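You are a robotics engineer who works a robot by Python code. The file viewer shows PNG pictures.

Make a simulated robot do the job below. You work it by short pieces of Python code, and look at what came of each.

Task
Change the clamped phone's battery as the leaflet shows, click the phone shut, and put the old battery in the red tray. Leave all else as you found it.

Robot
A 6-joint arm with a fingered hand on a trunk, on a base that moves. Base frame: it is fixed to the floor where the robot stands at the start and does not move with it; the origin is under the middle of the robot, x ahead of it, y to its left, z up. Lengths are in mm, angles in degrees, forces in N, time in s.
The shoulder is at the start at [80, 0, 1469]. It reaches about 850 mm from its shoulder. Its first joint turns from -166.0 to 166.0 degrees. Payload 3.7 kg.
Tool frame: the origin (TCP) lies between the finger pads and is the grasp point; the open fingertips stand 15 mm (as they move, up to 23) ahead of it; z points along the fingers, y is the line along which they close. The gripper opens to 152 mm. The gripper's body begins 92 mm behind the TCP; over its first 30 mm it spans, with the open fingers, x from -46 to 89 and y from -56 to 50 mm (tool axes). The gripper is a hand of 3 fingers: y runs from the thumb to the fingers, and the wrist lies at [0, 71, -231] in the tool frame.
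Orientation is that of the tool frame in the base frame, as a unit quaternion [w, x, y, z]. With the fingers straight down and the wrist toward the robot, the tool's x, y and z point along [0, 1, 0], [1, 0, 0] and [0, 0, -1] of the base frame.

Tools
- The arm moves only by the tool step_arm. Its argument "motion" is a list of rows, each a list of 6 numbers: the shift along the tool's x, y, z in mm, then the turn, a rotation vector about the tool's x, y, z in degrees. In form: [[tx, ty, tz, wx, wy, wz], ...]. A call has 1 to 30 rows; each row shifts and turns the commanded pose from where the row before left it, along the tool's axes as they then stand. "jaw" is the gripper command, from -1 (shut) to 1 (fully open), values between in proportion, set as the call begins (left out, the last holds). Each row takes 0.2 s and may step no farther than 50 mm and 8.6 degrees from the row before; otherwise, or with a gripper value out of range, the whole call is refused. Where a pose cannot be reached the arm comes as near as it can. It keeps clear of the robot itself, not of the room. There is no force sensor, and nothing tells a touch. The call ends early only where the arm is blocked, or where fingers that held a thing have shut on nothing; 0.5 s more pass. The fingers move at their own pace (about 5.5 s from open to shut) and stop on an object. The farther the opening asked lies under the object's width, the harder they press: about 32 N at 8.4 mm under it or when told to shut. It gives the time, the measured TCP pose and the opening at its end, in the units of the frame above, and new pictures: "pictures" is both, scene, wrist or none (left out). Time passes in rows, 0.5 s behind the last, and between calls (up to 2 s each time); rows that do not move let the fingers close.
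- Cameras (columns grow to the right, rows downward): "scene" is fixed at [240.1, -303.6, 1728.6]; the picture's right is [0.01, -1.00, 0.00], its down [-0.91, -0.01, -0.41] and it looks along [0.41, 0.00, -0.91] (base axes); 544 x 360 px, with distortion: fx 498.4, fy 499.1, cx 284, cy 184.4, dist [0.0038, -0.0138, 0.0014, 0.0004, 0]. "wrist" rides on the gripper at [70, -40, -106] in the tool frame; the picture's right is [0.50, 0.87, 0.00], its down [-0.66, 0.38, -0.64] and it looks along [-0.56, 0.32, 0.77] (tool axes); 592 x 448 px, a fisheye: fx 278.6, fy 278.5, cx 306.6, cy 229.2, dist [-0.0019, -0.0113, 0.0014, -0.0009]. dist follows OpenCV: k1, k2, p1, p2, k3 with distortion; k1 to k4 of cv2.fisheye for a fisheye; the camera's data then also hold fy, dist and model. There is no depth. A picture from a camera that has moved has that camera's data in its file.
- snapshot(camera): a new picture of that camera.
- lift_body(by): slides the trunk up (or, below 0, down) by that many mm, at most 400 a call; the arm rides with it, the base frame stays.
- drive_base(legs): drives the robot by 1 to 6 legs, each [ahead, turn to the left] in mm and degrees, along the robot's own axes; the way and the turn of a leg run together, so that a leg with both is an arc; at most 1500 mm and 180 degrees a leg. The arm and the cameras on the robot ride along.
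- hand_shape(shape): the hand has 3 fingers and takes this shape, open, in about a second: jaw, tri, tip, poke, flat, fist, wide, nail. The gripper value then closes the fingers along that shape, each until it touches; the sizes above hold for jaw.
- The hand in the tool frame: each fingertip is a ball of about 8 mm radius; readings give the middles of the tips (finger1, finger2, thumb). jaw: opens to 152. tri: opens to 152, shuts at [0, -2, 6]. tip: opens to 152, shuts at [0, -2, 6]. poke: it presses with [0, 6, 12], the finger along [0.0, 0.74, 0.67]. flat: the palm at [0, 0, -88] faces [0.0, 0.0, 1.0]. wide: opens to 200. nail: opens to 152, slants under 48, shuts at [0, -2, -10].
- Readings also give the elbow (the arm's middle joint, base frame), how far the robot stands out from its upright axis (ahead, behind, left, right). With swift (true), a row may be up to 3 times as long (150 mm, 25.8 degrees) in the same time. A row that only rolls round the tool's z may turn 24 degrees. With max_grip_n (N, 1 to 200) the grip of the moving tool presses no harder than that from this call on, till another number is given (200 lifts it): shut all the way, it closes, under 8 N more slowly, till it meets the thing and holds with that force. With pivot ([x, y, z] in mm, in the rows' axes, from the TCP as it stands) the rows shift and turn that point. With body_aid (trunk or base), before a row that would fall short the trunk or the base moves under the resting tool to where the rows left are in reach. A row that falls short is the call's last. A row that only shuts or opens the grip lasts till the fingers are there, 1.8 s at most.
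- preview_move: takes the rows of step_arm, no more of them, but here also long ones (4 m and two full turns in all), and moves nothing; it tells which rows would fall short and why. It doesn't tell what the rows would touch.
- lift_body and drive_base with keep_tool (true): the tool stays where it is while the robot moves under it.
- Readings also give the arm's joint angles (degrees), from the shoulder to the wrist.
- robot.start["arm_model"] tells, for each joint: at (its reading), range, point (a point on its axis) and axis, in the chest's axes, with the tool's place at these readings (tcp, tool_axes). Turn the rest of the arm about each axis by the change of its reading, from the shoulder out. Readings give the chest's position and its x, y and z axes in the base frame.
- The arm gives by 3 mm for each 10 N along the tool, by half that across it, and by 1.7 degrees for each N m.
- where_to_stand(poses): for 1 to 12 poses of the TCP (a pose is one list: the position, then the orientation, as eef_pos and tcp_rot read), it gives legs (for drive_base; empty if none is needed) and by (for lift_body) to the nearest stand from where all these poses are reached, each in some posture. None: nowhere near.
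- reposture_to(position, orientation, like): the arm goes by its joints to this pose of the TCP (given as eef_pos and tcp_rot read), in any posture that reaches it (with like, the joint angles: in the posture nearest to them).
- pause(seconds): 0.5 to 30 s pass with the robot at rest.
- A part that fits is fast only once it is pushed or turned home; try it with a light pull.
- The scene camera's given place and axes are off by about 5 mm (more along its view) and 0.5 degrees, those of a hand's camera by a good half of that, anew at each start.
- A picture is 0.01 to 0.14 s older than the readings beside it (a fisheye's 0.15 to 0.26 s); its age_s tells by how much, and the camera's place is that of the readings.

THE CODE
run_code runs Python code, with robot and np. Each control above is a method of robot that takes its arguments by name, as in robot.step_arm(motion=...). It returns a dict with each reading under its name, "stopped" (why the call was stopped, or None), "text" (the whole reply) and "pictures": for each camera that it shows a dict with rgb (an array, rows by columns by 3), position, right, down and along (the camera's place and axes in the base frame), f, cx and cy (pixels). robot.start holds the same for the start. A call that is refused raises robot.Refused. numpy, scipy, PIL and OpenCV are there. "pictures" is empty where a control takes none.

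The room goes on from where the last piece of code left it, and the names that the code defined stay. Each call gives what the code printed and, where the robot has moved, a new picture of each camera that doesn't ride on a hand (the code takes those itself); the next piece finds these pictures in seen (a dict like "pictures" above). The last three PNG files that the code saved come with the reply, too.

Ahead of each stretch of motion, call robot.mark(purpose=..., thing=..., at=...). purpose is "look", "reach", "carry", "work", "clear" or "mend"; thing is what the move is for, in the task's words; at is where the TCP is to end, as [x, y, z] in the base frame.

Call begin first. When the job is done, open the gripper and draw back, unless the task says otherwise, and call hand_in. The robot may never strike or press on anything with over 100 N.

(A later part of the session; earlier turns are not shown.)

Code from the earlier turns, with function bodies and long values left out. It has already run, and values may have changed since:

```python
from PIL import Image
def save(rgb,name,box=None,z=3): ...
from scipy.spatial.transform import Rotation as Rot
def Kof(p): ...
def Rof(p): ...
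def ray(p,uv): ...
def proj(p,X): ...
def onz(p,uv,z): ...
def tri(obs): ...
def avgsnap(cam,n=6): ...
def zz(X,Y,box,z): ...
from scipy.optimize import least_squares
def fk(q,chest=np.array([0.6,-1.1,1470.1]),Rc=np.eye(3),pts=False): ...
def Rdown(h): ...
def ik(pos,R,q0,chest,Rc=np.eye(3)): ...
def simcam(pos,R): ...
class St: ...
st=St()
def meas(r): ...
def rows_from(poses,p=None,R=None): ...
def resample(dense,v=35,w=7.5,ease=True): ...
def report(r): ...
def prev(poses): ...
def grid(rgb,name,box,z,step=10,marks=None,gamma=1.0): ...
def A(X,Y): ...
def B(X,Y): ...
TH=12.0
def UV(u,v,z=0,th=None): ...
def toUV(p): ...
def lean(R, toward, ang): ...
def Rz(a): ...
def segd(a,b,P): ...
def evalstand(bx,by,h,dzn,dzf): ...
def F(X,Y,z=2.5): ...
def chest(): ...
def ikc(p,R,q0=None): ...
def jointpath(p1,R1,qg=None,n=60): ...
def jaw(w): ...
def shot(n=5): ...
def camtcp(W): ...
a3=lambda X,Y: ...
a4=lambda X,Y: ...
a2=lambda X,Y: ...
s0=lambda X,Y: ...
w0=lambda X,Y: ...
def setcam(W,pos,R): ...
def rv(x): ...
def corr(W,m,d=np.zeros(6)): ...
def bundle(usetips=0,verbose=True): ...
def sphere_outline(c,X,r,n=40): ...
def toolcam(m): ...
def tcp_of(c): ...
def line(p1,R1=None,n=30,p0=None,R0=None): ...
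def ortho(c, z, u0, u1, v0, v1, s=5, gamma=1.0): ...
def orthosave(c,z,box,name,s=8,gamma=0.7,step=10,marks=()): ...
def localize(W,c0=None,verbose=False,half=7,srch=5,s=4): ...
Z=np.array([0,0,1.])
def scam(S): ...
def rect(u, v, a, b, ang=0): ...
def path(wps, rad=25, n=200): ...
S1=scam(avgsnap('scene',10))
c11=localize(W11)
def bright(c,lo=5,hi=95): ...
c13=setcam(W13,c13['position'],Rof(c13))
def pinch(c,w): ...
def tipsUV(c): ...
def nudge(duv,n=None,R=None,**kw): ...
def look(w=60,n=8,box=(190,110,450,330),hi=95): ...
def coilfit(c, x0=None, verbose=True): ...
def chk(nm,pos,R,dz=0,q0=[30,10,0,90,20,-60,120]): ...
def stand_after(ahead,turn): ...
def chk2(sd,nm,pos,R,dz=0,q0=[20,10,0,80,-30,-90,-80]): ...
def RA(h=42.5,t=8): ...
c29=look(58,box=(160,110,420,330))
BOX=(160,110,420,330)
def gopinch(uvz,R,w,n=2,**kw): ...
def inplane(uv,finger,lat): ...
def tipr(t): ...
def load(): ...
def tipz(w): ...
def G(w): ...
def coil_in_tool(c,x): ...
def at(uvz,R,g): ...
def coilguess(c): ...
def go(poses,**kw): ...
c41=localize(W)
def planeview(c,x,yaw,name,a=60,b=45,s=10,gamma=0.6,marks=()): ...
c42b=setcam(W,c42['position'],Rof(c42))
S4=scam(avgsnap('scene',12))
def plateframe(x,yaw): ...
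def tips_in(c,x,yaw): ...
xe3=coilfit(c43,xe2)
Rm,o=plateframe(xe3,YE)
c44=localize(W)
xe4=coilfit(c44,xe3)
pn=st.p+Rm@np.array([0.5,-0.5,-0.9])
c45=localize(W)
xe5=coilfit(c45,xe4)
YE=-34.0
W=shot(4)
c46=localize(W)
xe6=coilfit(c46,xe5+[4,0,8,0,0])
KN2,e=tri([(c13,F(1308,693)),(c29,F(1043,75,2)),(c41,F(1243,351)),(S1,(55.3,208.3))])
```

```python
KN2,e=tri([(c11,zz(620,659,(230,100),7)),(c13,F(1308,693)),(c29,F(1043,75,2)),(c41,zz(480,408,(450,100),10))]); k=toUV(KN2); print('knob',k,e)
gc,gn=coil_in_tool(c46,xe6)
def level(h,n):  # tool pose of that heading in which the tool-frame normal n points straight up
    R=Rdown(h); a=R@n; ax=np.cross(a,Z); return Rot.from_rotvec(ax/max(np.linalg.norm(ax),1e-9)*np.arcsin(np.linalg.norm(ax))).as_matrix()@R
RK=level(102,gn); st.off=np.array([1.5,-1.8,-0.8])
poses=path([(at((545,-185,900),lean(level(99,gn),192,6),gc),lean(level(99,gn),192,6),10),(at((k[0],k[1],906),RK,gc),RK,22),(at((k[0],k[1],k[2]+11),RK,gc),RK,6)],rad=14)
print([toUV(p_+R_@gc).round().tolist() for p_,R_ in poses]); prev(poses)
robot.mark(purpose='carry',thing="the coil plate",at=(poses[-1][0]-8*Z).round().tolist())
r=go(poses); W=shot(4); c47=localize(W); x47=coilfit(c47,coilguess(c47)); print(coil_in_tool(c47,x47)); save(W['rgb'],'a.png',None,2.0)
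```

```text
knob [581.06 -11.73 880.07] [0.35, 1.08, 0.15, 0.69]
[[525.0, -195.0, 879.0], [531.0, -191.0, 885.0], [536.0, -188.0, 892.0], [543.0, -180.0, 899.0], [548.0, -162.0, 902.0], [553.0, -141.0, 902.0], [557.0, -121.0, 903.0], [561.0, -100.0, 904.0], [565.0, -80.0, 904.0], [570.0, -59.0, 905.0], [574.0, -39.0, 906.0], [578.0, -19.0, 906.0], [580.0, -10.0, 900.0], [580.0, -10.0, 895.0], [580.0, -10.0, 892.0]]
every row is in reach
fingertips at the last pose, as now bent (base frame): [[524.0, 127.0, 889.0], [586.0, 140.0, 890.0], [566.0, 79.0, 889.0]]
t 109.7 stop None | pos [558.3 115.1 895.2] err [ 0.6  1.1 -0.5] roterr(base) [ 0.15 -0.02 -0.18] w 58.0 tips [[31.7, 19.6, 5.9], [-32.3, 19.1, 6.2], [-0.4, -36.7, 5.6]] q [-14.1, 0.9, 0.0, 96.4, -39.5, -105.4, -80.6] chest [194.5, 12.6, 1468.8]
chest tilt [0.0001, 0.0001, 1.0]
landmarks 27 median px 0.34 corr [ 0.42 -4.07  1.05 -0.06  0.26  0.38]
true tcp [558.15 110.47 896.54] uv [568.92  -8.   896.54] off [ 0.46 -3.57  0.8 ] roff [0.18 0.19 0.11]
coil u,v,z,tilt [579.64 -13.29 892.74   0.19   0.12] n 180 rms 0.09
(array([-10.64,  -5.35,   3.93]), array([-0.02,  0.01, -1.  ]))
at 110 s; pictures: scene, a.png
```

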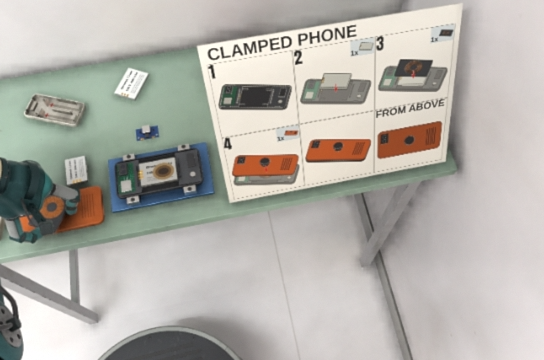

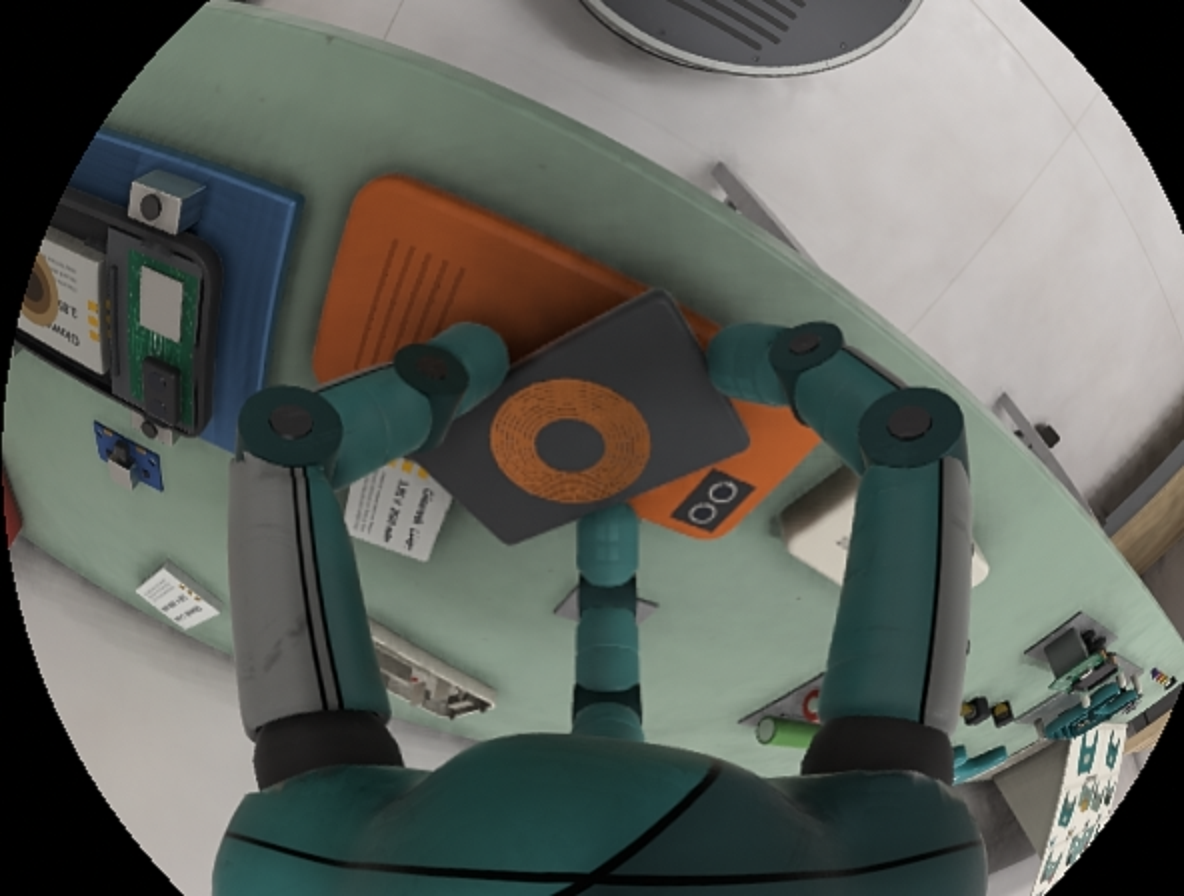

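```python
r=nudge(np.array([k[0]-0.5,k[1],883.8])-x47[:3])
for i in range(4):
    W=shot(4); c48=localize(W); x48=coilfit(c48,coilguess(c48)); g,n_=coil_in_tool(c48,x48); print('in hand',g,n_)
    if g[2]<3.6 or x48[2]<882.0 or r['chest axes'][2][0]<-0.0003: break
    r=nudge([0,0,-1.2])
save(W['rgb'],'a.png',None,2.0)
```

```text
t 110.8 stop None | pos [560.  116.1 889.9] err [1.7 0.3 3.1] roterr(base) [ 0.18 -0.25 -0.07] w 58.8 tips [[31.7, 19.6, 5.9], [-32.3, 19.1, 6.2], [-0.4, -36.7, 5.6]] q [-14.2, 1.2, 0.0, 94.3, -39.3, -104.0, -79.3] chest [193.7, 12.4, 1468.8]
chest tilt [-0.0004, -0.0001, 1.0]
landmarks 26 median px 0.27 corr [-1.06 -2.25  1.67 -0.12  0.16  0.15]
true tcp [559.21 112.52 888.14] uv [570.38  -6.21 888.14] off [ 0.95 -3.24  1.35] roff [ 0.19  0.03 -0.04]
coil u,v,z,tilt [580.95 -11.47 885.25   0.01  -0.22] n 180 rms 0.08
in hand [-10.51  -5.28   3.06] [-0.02  0.01 -1.  ]
at 111 s; pictures: scene, a.png
```

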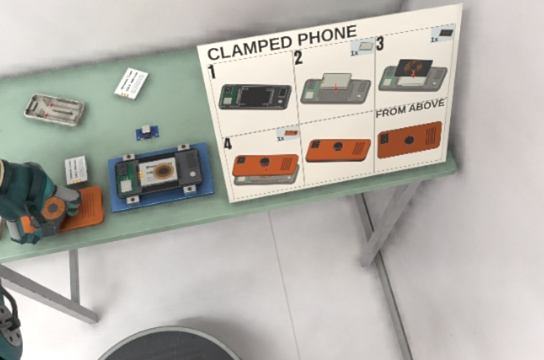

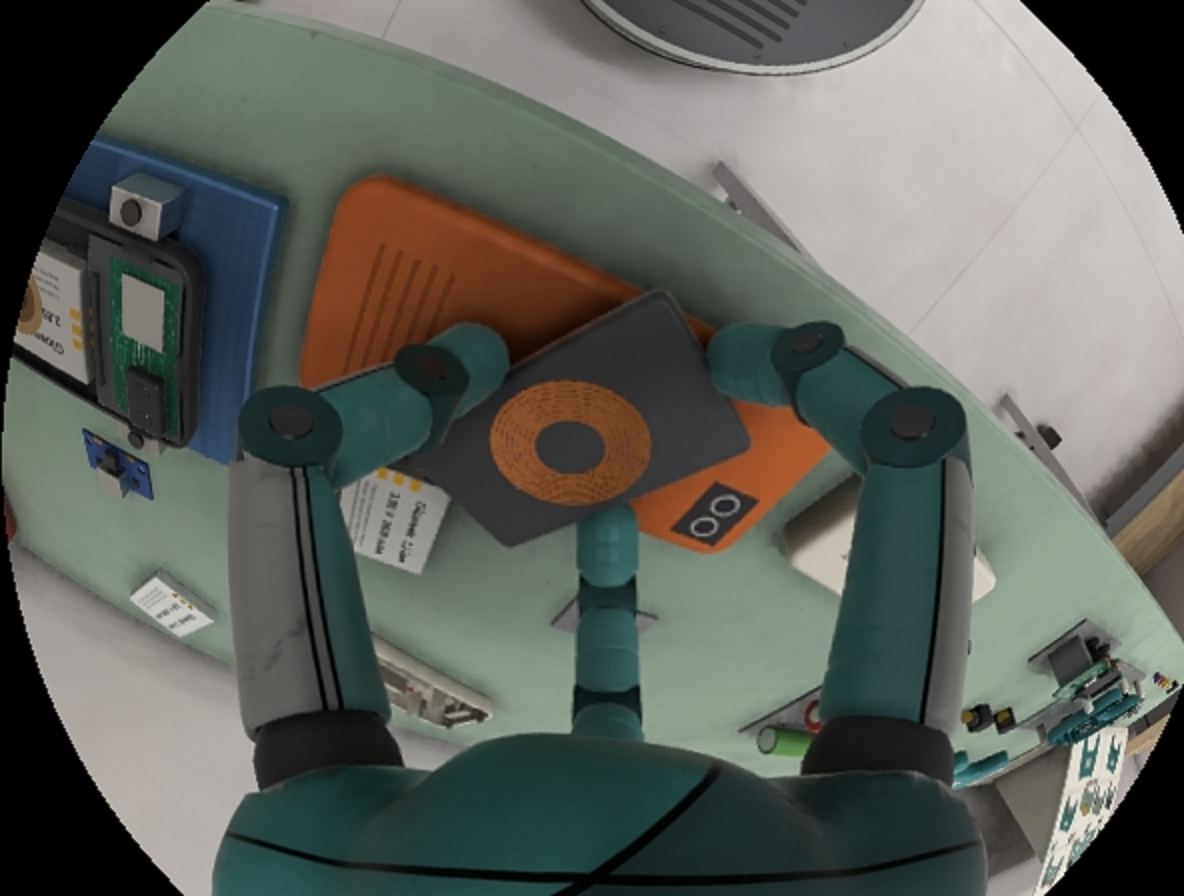

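```python
coil_put=(st.p.copy(),st.R.copy())
robot.mark(purpose='clear',thing="the coil plate",at=(c48['tcp']+26*Z).round().tolist())
r=go([(st.p,st.R)],jaw=jaw(72)); W=shot(3); c49=localize(W); x49=coilfit(c49,x48); print(tipsUV(c49))
assert abs(x49[3])<2 and abs(x49[4])<2
r=go([(st.p+Z*h,st.R) for h in (6,16,27)]); W=shot(6); c50=localize(W); x50=coilfit(c50,x48); save(W['rgb'],'a.png',None,2.0)
BB=(580,650,-250,-155)
ims=[ortho(c,886,*BB,7,0.6) for c in (c41,c42b,c50,S4)]
Image.fromarray(np.vstack([np.hstack(ims[:2]),np.hstack(ims[2:])])).save('b.png')
```

```text
t 111.9 stop None | pos [558.4 115.6 887.2] err [ 0.1 -0.2  0.4] roterr(base) [ 0.16 -0.13 -0.07] w 71.5 tips [[37.9, 21.9, 6.3], [-36.7, 22.1, 6.4], [0.5, -44.2, 5.5]] q [-14.2, 1.2, 0.0, 94.1, -39.2, -103.9, -79.3] chest [194.1, 12.5, 1468.7]
chest tilt [-0.0001, 0.0, 1.0]
landmarks 31 median px 0.54 corr [-0.53 -4.4   0.84 -0.06  0.26  0.27]
true tcp [558.73 111.87 887.17] uv [569.78  -6.75 887.17] off [ 0.47 -3.89  0.38] roff [0.3  0.16 0.13]
coil u,v,z,tilt [580.59 -12.03 885.55  -0.08  -0.33] n 180 rms 0.09
[[531.95  15.14 880.42]
 [606.54  15.5  881.69]
 [569.49 -50.88 881.18]]
t 113.0 stop None | pos [561.  117.1 914.7] err [2.7 1.3 0.9] roterr(base) [ 0.16 -0.13 -0.07] w 71.4 tips [[37.9, 21.9, 6.3], [-38.2, 22.4, 5.7], [0.5, -44.2, 5.5]] q [-14.2, 1.5, 0.0, 99.7, -40.3, -108.5, -83.2] chest [194.3, 12.5, 1468.7]
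chest tilt [0.0, 0.0, 1.0]
landmarks 26 median px 0.42 corr [-1.21 -2.75  0.61 -0.09  0.19  0.04]
true tcp [560.23 114.04 914.77] uv [571.7   -4.93 914.77] off [ 1.97 -1.72  0.97] roff [ 0.13  0.08 -0.11]
coil u,v,z,tilt [580.81 -11.07 885.63  -0.35  -0.05] n 180 rms 0.07
at 113 s; pictures: scene, a.png, b.png
```

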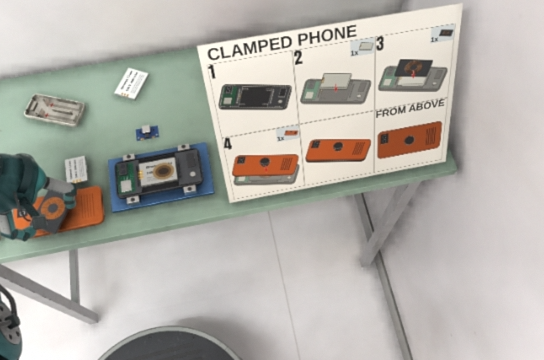

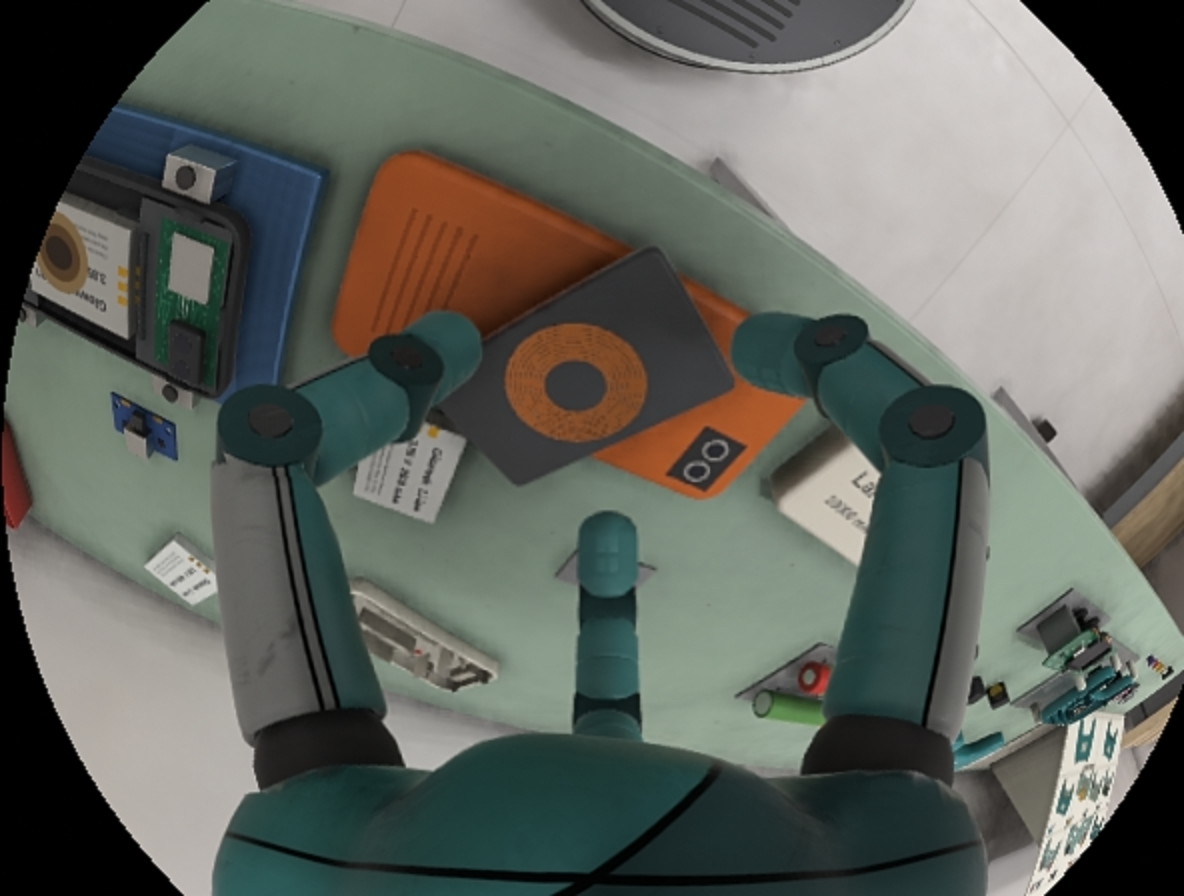

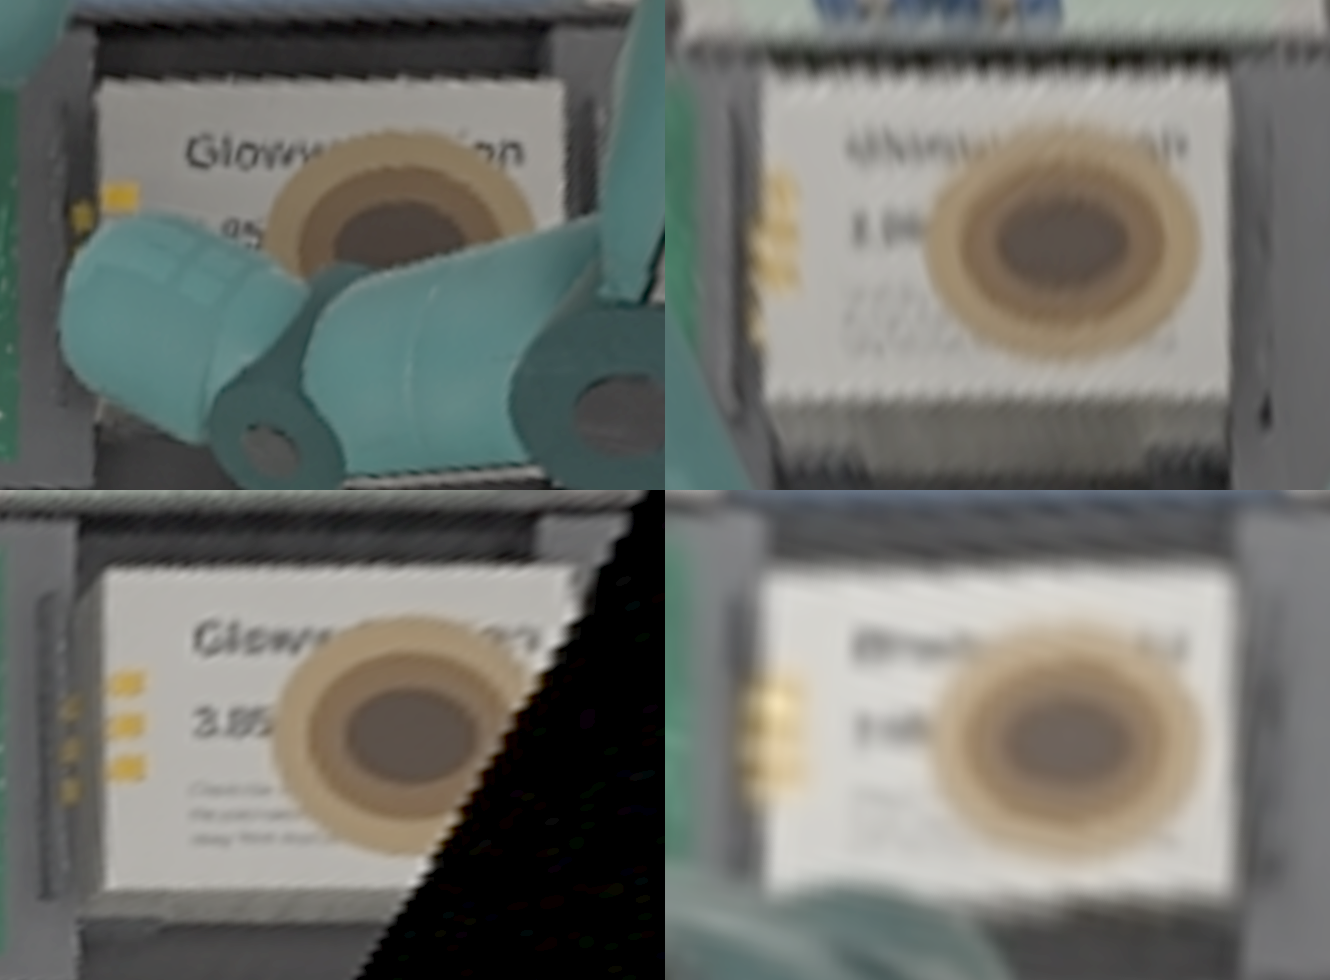

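```python
robot.mark(purpose='reach',thing="the old battery",at=UV(615.5,-186,886).round().tolist())
st.off=np.array([0.3,-1.8,-0.8])
poses=path([(at((612,-185,913),RA(64),G(57)),RA(64),22),(at((615.5,-204,899),RA(44),G(57)),RA(44),7)],rad=14)
print([toUV(p_+R_@G(57)).round().tolist() for p_,R_ in poses]); print([toUV(p_)[2].round() for p_,R_ in poses]); prev(poses)
```

```text
[[588.0, -23.0, 918.0], [591.0, -46.0, 917.0], [595.0, -68.0, 917.0], [599.0, -91.0, 916.0], [602.0, -113.0, 915.0], [605.0, -135.0, 915.0], [608.0, -157.0, 914.0], [612.0, -178.0, 913.0], [613.0, -188.0, 910.0], [614.0, -194.0, 906.0], [615.0, -200.0, 902.0], [616.0, -202.0, 900.0]]
[np.float64(914.0), np.float64(914.0), np.float64(913.0), np.float64(913.0), np.float64(913.0), np.float64(913.0), np.float64(913.0), np.float64(912.0), np.float64(908.0), np.float64(904.0), np.float64(900.0), np.float64(899.0)]
every row is in reach
fingertips at the last pose, as now bent (base frame): [[630.0, -8.0, 898.0], [682.0, -62.0, 889.0], [608.0, -81.0, 889.0]]
at 113 s; pictures: scene
```

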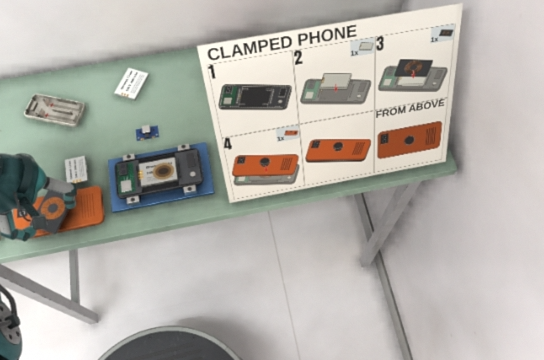

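```python
poses=path([(at((612,-185,913),RA(64),G(57)),RA(64),12),(at((615.5,-204,900),RA(44),G(57)),RA(44),6)],rad=14); print(len(poses))
r=robot.hand_shape(shape='nail')
r=go(poses,jaw=jaw(57),max_grip_n=200); c51=look(57,8,BOX,140)
orthosave(bright(c51,5,200),886.4,(570,660,-255,-150),'c.png',11,0.6)
```

```text
19
t 118.1 stop None | pos [640.  -51.3 898.6] err [ 0.3  0.4 -0.9] roterr(base) [ 0.18  0.05 -0.03] w 55.3 tips [[31.9, 18.2, -3.7], [-30.9, 18.1, -3.4], [-0.4, -36.7, -4.7]] q [23.8, 24.0, 0.0, 64.9, -26.7, -114.5, -61.2] chest [194.5, 12.3, 1468.8]
chest tilt [0.0002, -0.0001, 1.0]
landmarks 38 median px 0.25 corr [-0.63 -0.54 -0.39  0.01 -0.07  0.14]
true tcp [639.73 -51.62 898.16] uv [ 615.02 -183.5   898.16] off [ 0.07  0.1  -1.34] roff [ 0.33 -0.01  0.04]
pinch [ 615.68 -202.1   899.36] tips [[613.5, -147.7, 907.1], [646.8, -200.4, 899.0], [584.1, -203.8, 900.1]]
at 118 s; pictures: scene, a.png, b.png, c.png
```

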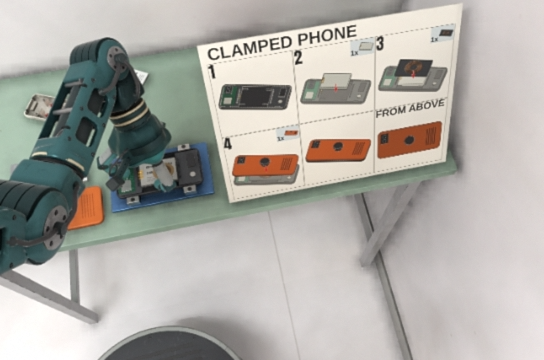

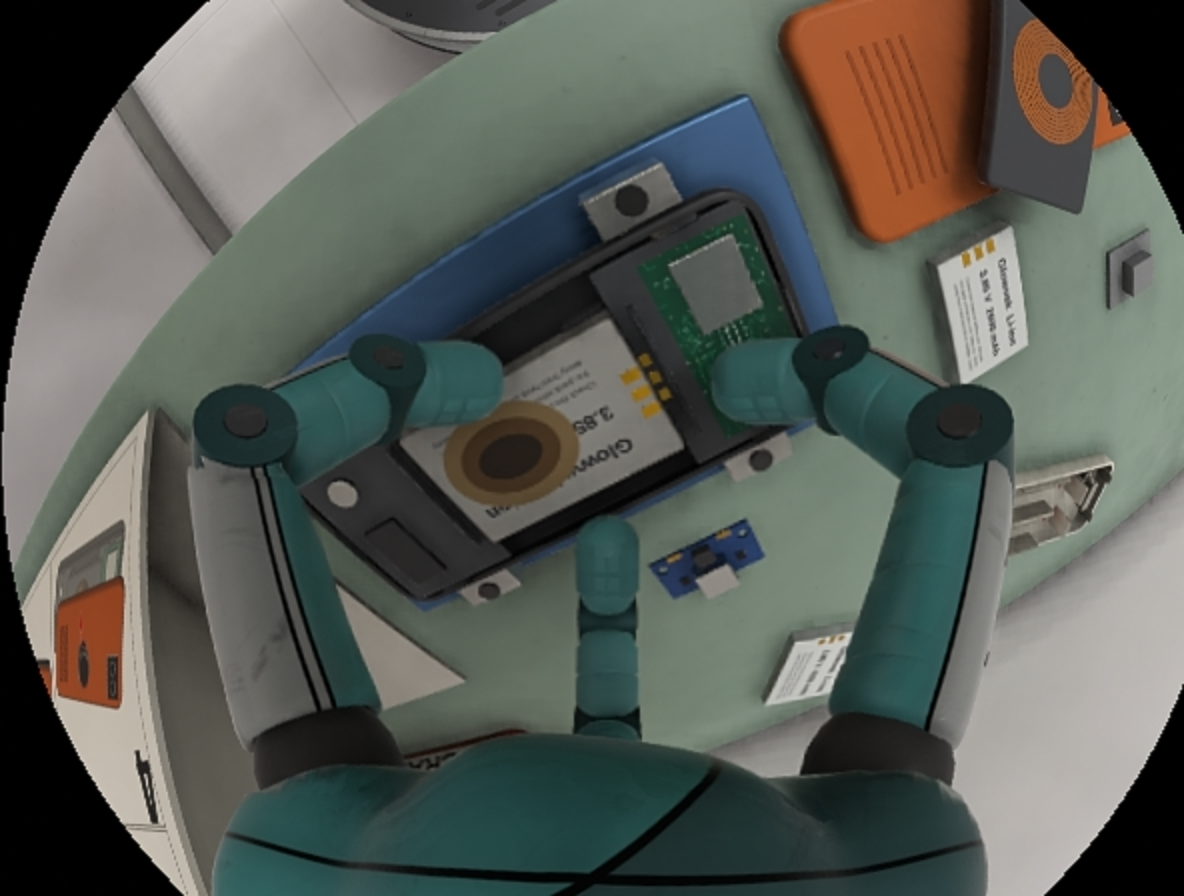

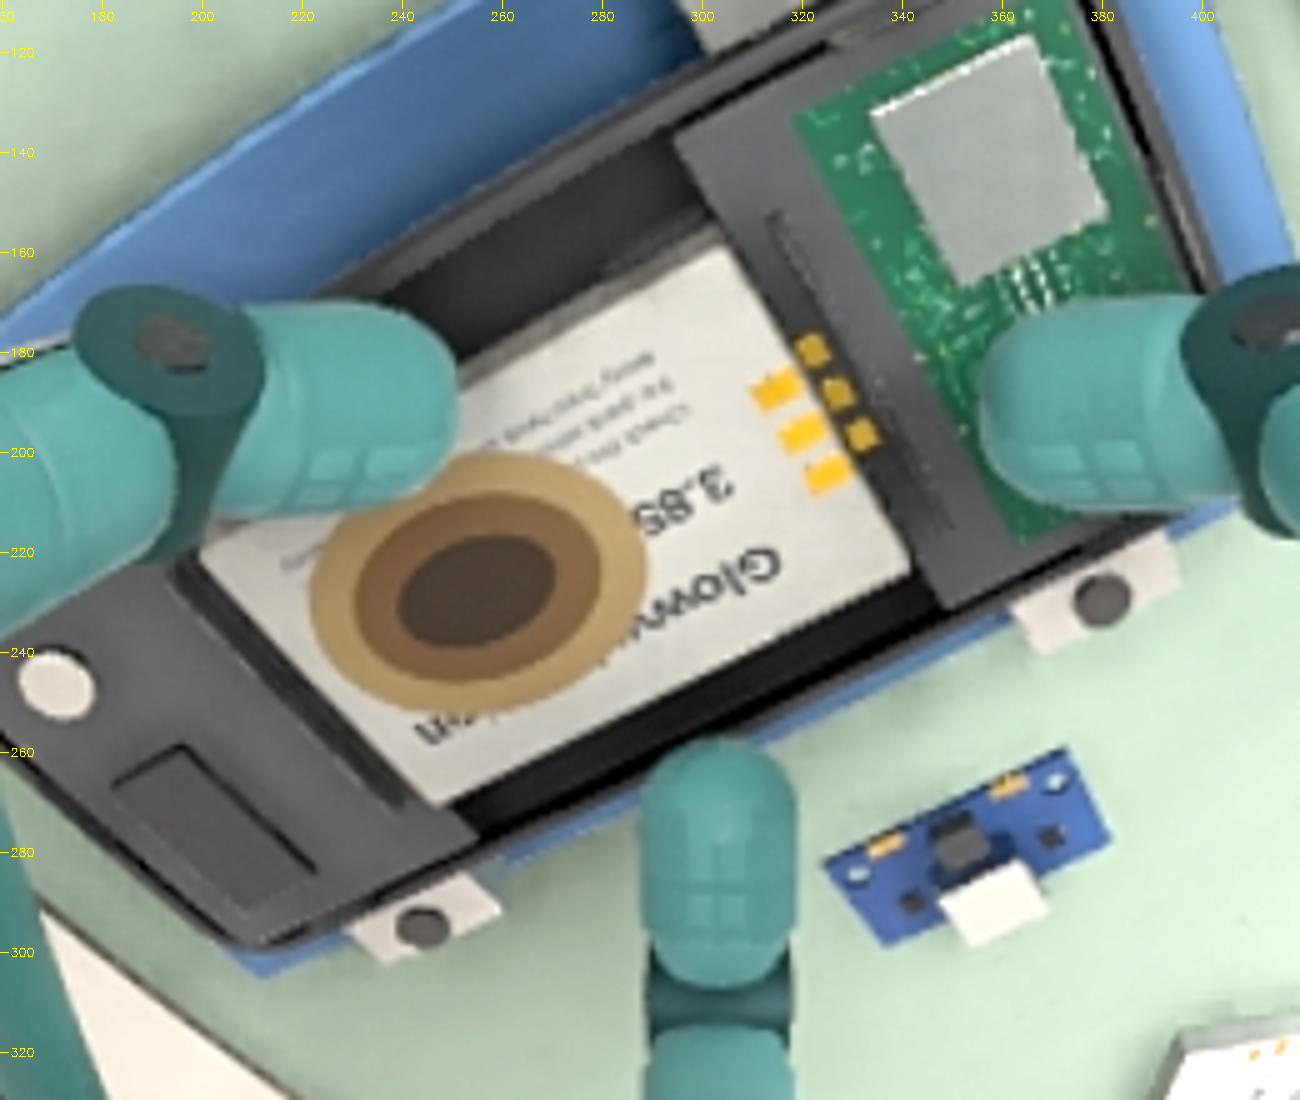

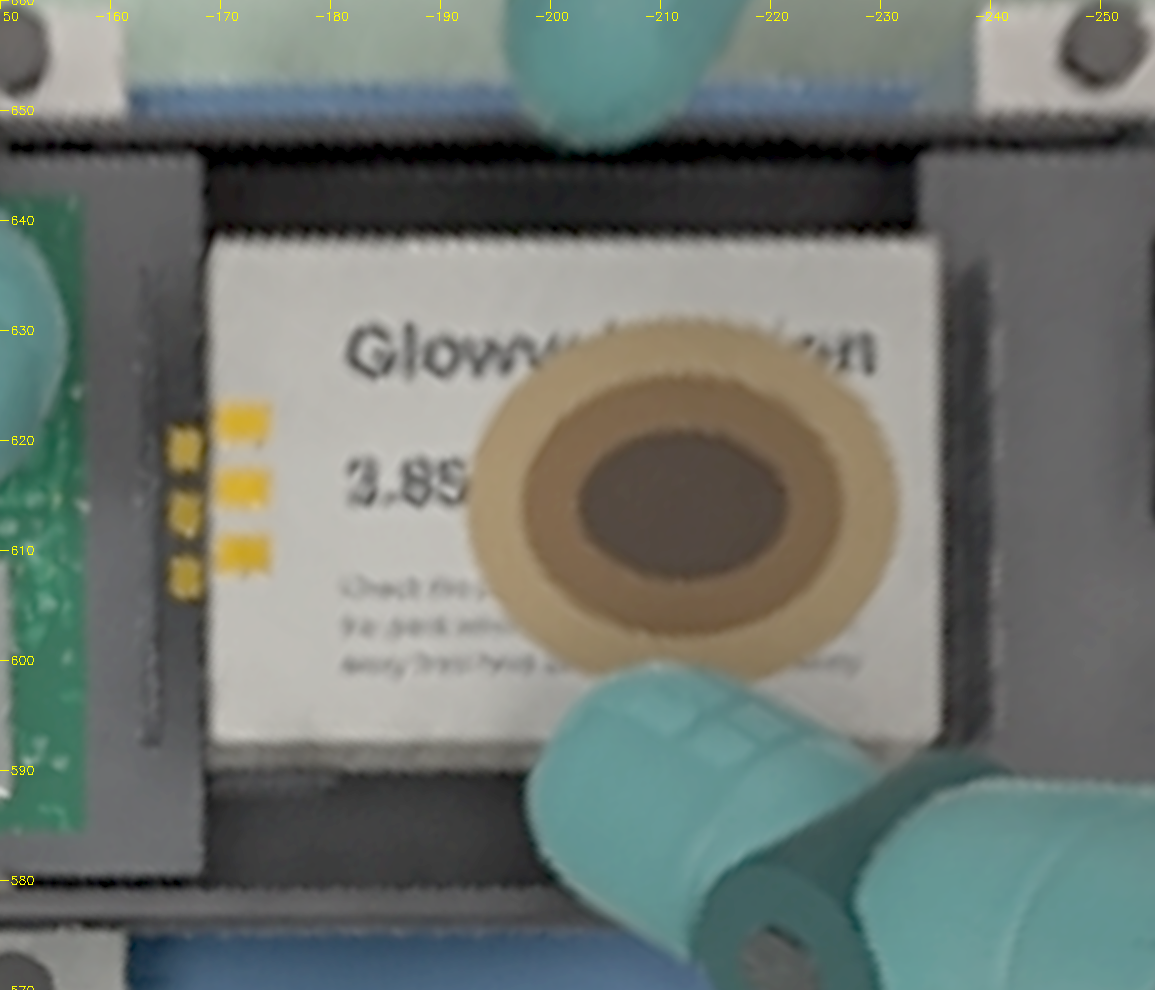

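```python
from scipy.ndimage import map_coordinates
BL,BW=66.6,45.9
def bframe(x): return Rz(TH)@rv([x[3],x[4],0])@Rz(x[5]),UV(*x[:3])   # own x: toward the contacts
def battfit(c,x0,rngs=(4,2.5,1.5),verbose=True,prior=None):
    im=c['rgb'].astype(float); s=im.min(2)-0.7*(im.max(2)-im.min(2)); teal=(im[...,1]-im[...,0])/(im[...,1]+10)
    x=np.array(x0,float); E=[]
    for t in np.linspace(-BL/2+3,BL/2-3,28): E+=[((t,BW/2),(0,1)),((t,-BW/2),(0,-1))]
    for t in np.linspace(-BW/2+3,BW/2-3,20):
        E.append(((-BL/2,t),(-1,0)))
        if abs(t)>10: E.append(((BL/2,t),(1,0)))
    for rng in rngs:
        Rm,o=bframe(x); ob=[]
        ins=proj(c,np.array([[p[0]-n[0]*3,p[1]-n[1]*3,0] for p,n in E])@Rm.T+o); wh=np.percentile(map_coordinates(s,[ins[:,1],ins[:,0]],order=1),70)
        for p,n in E:
            d=np.linspace(-rng,rng,41); px=proj(c,np.stack([p[0]+n[0]*d,p[1]+n[1]*d,0*d],1)@Rm.T+o); v=map_coordinates(s,[px[:,1],px[:,0]],order=1)
            if v[0]<0.7*wh or map_coordinates(teal,[px[:,1],px[:,0]],order=1).max()>0.25: continue
            g=-np.convolve(np.gradient(v),np.ones(5)/5,'same'); ok=np.where(v<0.82*v[:5].mean())[0]
            if len(ok)==0 or v.min()>0.7*v[0]: continue
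            w_=int(0.7/(2*rng/40))+1; a,b=max(ok[0]-w_,0),min(ok[0]+w_,40); gg=np.clip(g[a:b+1],0,None)**2
            ob.append((np.dot(p,n),n,ray(c,(px[a:b+1]*gg[:,None]).sum(0)/gg.sum())[1]))
        if len(ob)<20: print('battery not found',len(ob)); return None
        dd=np.array([q[0] for q in ob]); N=np.array([q[1] for q in ob]); D=np.array([q[2] for q in ob])
        def res(x):
            Rm,o=bframe(x); oc=Rm.T@(c['position']-o); Dl=D@Rm; P=oc+Dl*(-oc[2]/Dl[:,2])[:,None]
            return np.r_[(P[:,:2]*N).sum(1)-dd,(x-np.array(x0))*(0.003 if prior is None else np.array(prior))]
        sol=least_squares(res,x,loss='cauchy',f_scale=0.25 if rng<3 else 1.0); x=sol.x
    if verbose: print('battery u,v,z,tilt,yaw',x.round(2),'n',len(ob),'med',np.median(abs(sol.fun)).round(2))
    return x
def boutline(c,x): 
    Rm,o=bframe(x); q=rect(0,0,BL,BW); q=np.concatenate([np.linspace(q[i],q[i+1],8) for i in range(4)]); return proj(c,np.c_[q,np.zeros(len(q))]@Rm.T+o)
xb0=battfit(c51,[615.5,-202.5,886.4,0,0,90.3]); battfit(c41,xb0); battfit(c42b,xb0)
st.off=np.array([0.1,-1.0,-0.8])
r=gopinch((615.5,-204.3,888.6),RA(43),57,4); c52=look(57,3,BOX,140)
r=go([(st.p-Z*2.5,st.R)]*4,jaw=jaw(34),max_grip_n=16); c53=look(52,3,BOX,140); battfit(c53,xb0)
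```

```text
battery u,v,z,tilt,yaw [ 616.07 -202.62  885.26   -0.15    0.57   90.09] n 74 med 0.04
battery u,v,z,tilt,yaw [ 609.22 -202.35  890.32    7.6    -7.34   95.61] n 40 med 0.05
battery u,v,z,tilt,yaw [ 618.29 -202.07  884.79    0.16    0.43   90.7 ] n 86 med 0.1
t 119.2 stop None | pos [640.4 -51.5 888.2] err [0.2 1.2 0.1] roterr(base) [ 0.23 -0.04  0.08] w 55.5 tips [[31.9, 18.2, -3.7], [-30.8, 17.4, -4.1], [-0.2, -36.6, -3.7]] q [24.1, 24.7, 0.0, 61.4, -25.9, -112.3, -59.3] chest [194.0, 12.5, 1468.8]
chest tilt [-0.0002, 0.0, 1.0]
landmarks 35 median px 0.26 corr [ 0.86 -0.57  2.43 -0.01 -0.08  0.36]
true tcp [640.85 -52.52 889.63] uv [ 615.92 -184.61  889.63] off [0.61 0.21 1.53] roff [ 0.4  -0.06  0.4 ]
pinch [ 616.38 -203.23  890.8 ] tips [[614.8, -148.8, 898.6], [646.8, -202.2, 891.1], [584.8, -204.2, 890.5]]
t 120.4 stop None | pos [639.5 -51.3 884.7] err [-0.7  1.4 -0.9] roterr(base) [ 0.23 -0.04  0.08] w 45.1 tips [[13.8, 8.1, -16.8], [-28.4, 17.0, -7.7], [-0.1, -33.6, -7.8]] q [24.1, 24.7, 0.0, 60.6, -25.8, -111.6, -59.0] chest [194.4, 12.1, 1468.7]
chest tilt [0.0001, -0.0003, 1.0]
landmarks 32 median px 0.28 corr [ 0.09 -0.44  0.16 -0.07 -0.1   0.  ]
true tcp [640.23 -53.24 884.17] uv [ 615.17 -185.19  884.17] off [-0.01 -0.51 -1.43] roff [ 0.42 -0.07  0.03]
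pinch [ 615.48 -203.03  888.62] tips [[615.0, -171.8, 903.1], [644.4, -201.7, 889.5], [586.4, -203.6, 889.3]]
battery u,v,z,tilt,yaw [ 616.6  -201.99  885.52   -0.74    1.29   89.9 ] n 60 med 0.07
at 120 s; pictures: scene, a.png, b.png
```

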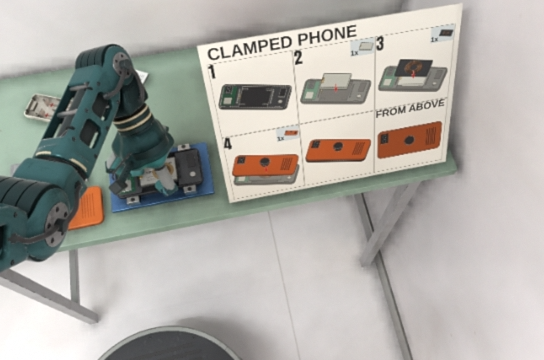

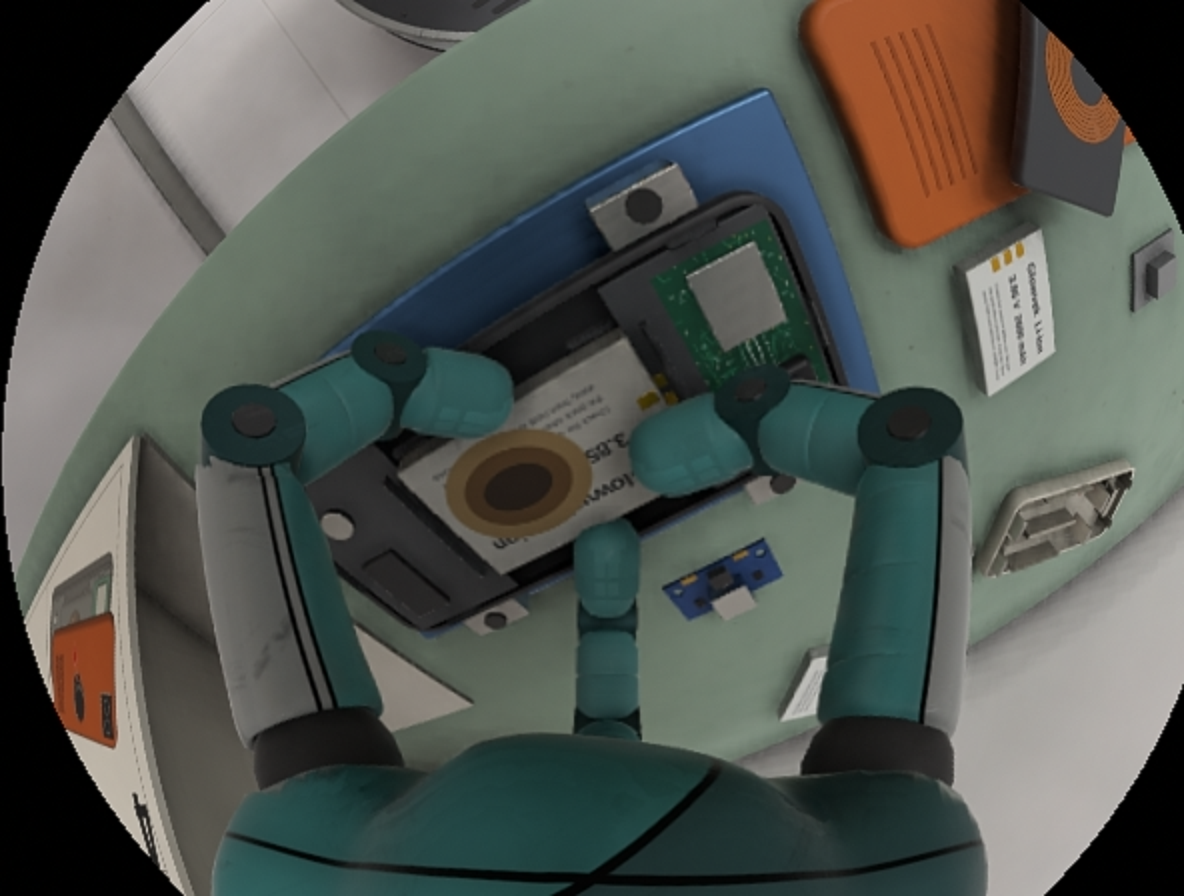

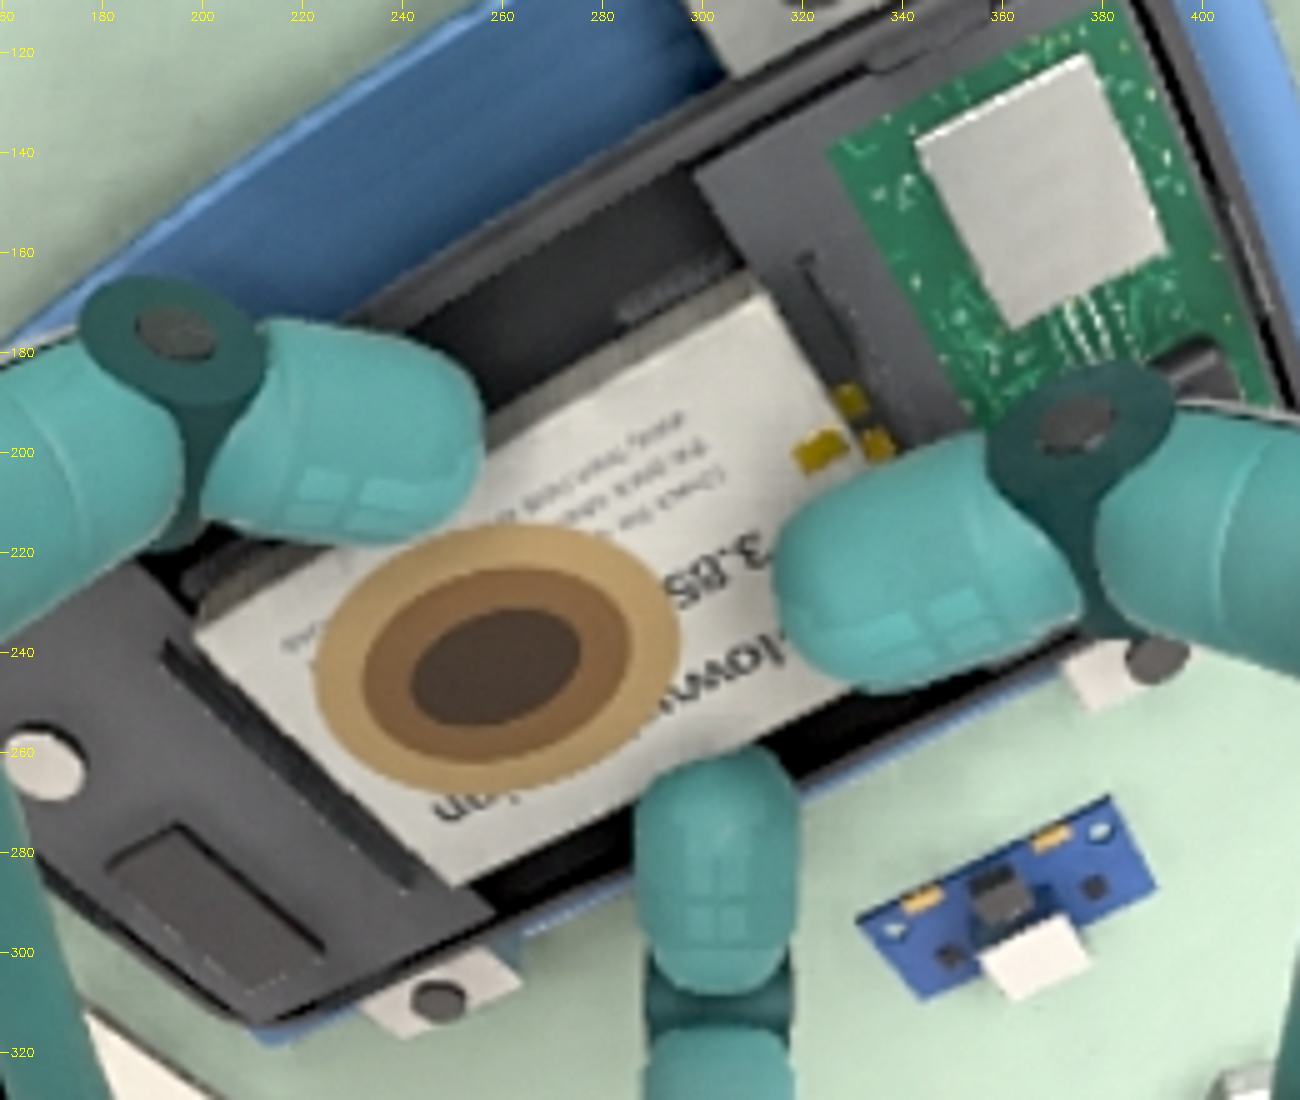

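```python
import inspect
c54=look(45,8); xb=battfit(c54,[616,-202.5,885.4,0,0,90.2]); print(st.p, toUV(st.p), st.off); report(st.r); load()
```

```text
landmarks 32 median px 0.28 corr [ 0.09 -0.44  0.16 -0.07 -0.1   0.01]
true tcp [640.23 -53.24 884.17] uv [ 615.17 -185.19  884.17] off [-0.01 -0.51 -1.43] roff [ 0.42 -0.07  0.03]
pinch [ 615.44 -201.67  891.4 ] tips [[615.0, -171.8, 903.1], [644.4, -201.7, 889.5], [586.4, -203.6, 889.3]]
battery u,v,z,tilt,yaw [ 616.6  -201.98  885.52   -0.77    1.3    89.88] n 60 med 0.07
[640.24 -52.73 885.6 ] [ 615.29 -184.69  885.6 ] [ 0.1 -1.  -0.8]
t 120.4 stop None | pos [639.5 -51.3 884.7] err [-0.7  1.4 -0.9] roterr(base) [ 0.23 -0.04  0.08] w 45.1 tips [[13.8, 8.1, -16.8], [-28.4, 17.0, -7.7], [-0.1, -33.6, -7.8]] q [24.1, 24.7, 0.0, 60.6, -25.8, -111.6, -59.0] chest [194.4, 12.1, 1468.7]
chest tilt [0.0001, -0.0003, 1.0]
at 120 s; pictures: a.png, b.png
```

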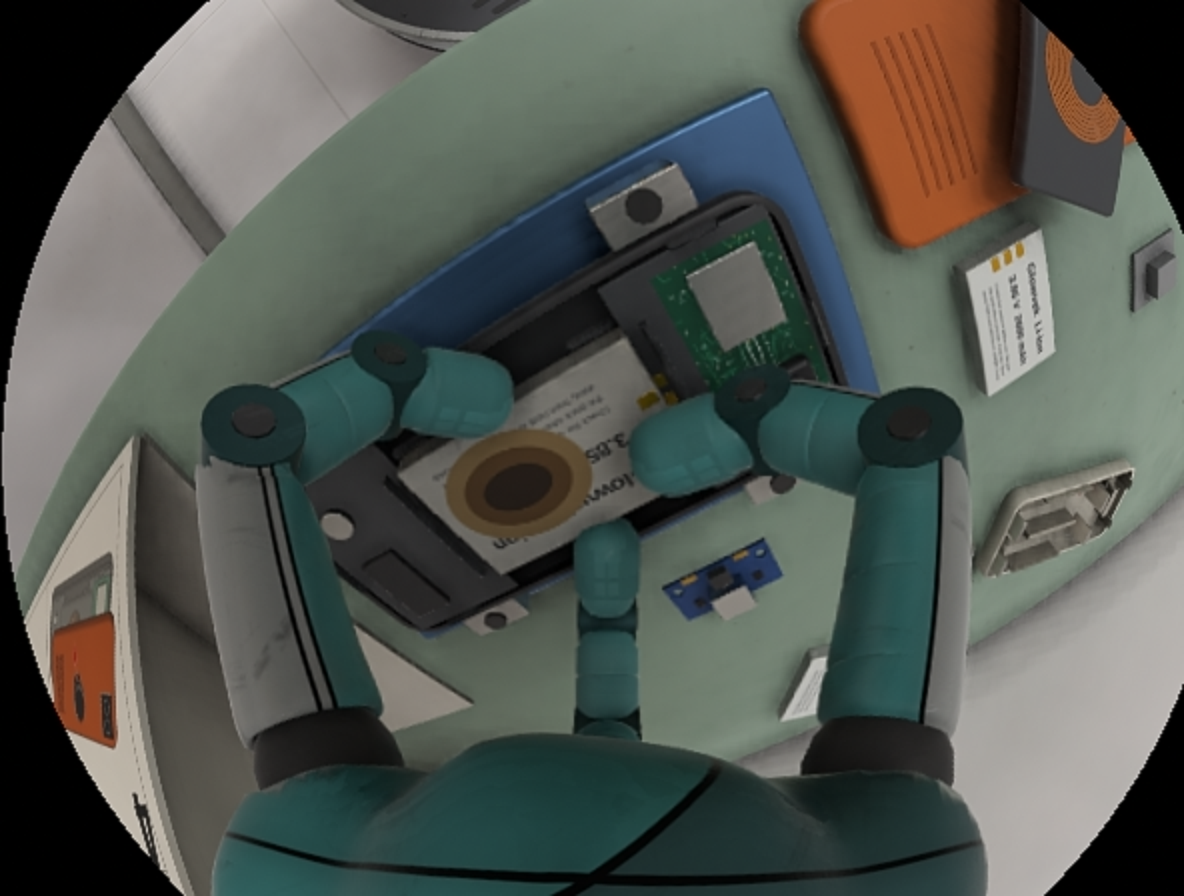

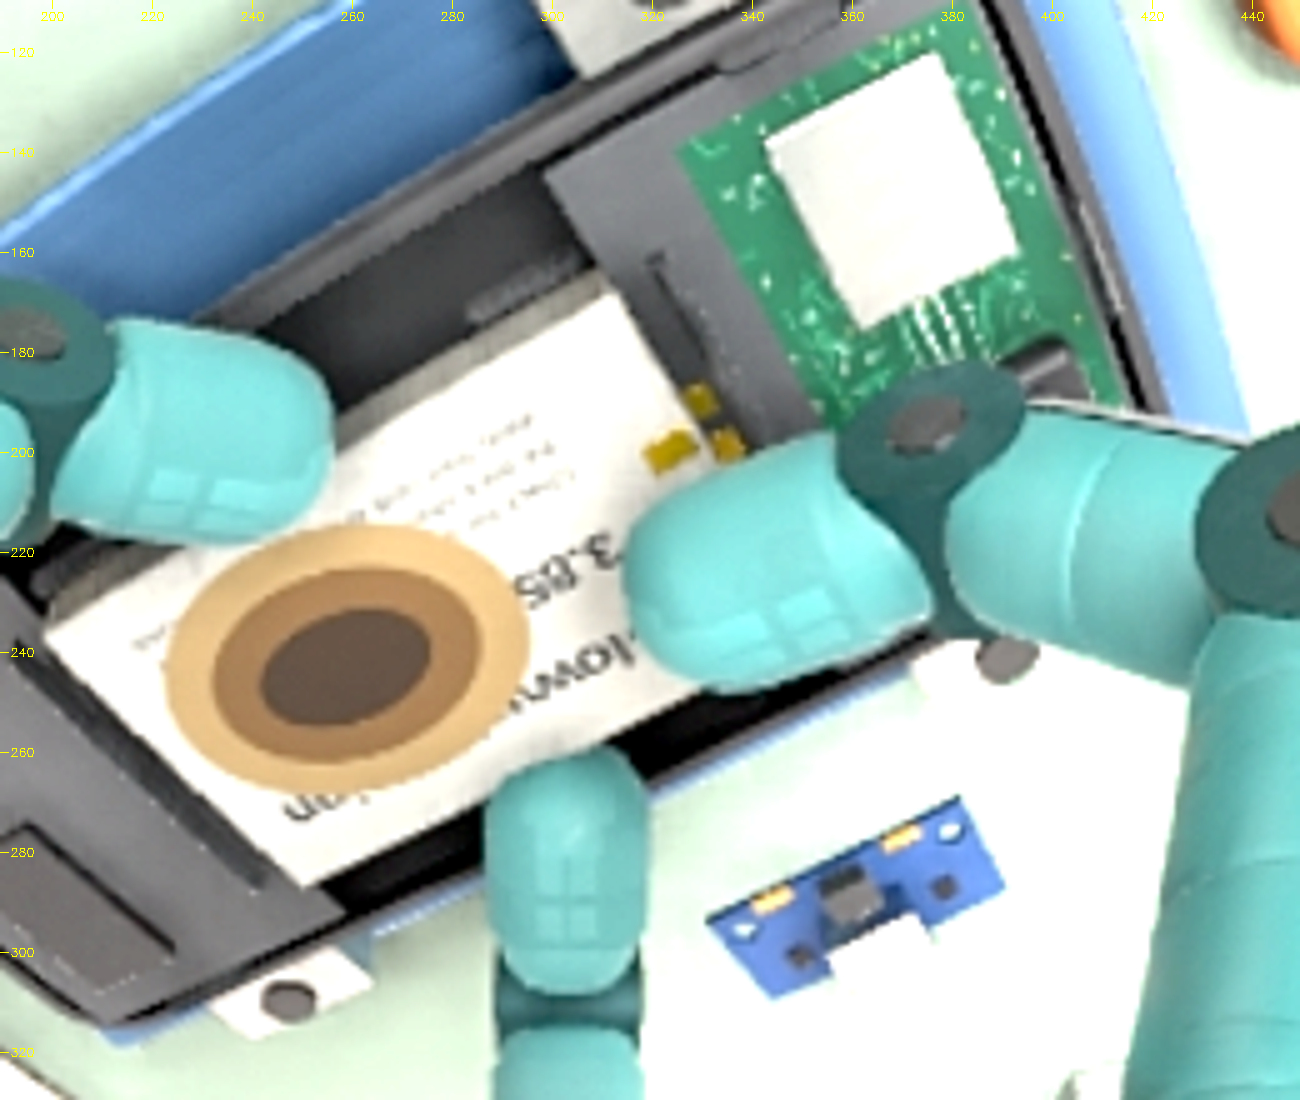

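```python
robot.mark(purpose='work',thing='old battery',at=(st.p+Z*8).round(1).tolist())
nudge((0,0,3.5),n=2)
c55=look(st.r['grip_width'],8); xb=battfit(c55,[616.4,-202.2,886.5,0,0,90.2])
```

```text
t 121.2 stop None | pos [639.7 -51.6 888.1] err [-0.5  1.1 -1. ] roterr(base) [ 0.27  0.07 -0.01] w 45.1 tips [[13.9, 7.9, -16.4], [-28.4, 17.0, -7.7], [-0.1, -33.6, -7.8]] q [24.2, 24.8, 0.0, 61.3, -25.9, -112.3, -59.4] chest [193.8, 12.3, 1468.8]
chest tilt [-0.0003, -0.0001, 1.0]
landmarks 33 median px 0.25 corr [-0.22 -0.06 -1.37  0.03 -0.    0.14]
true tcp [640.36 -53.24 886.66] uv [ 615.3  -185.22  886.66] off [ 0.12 -0.51 -2.45] roff [0.43 0.07 0.11]
pinch [ 615.61 -201.72  893.87] tips [[614.9, -171.8, 905.2], [644.5, -201.7, 891.9], [586.6, -203.6, 891.9]]
battery u,v,z,tilt,yaw [ 616.5  -201.88  889.04    0.87    1.97   89.62] n 61 med 0.09
at 121 s; pictures: scene, a.png, b.png
```

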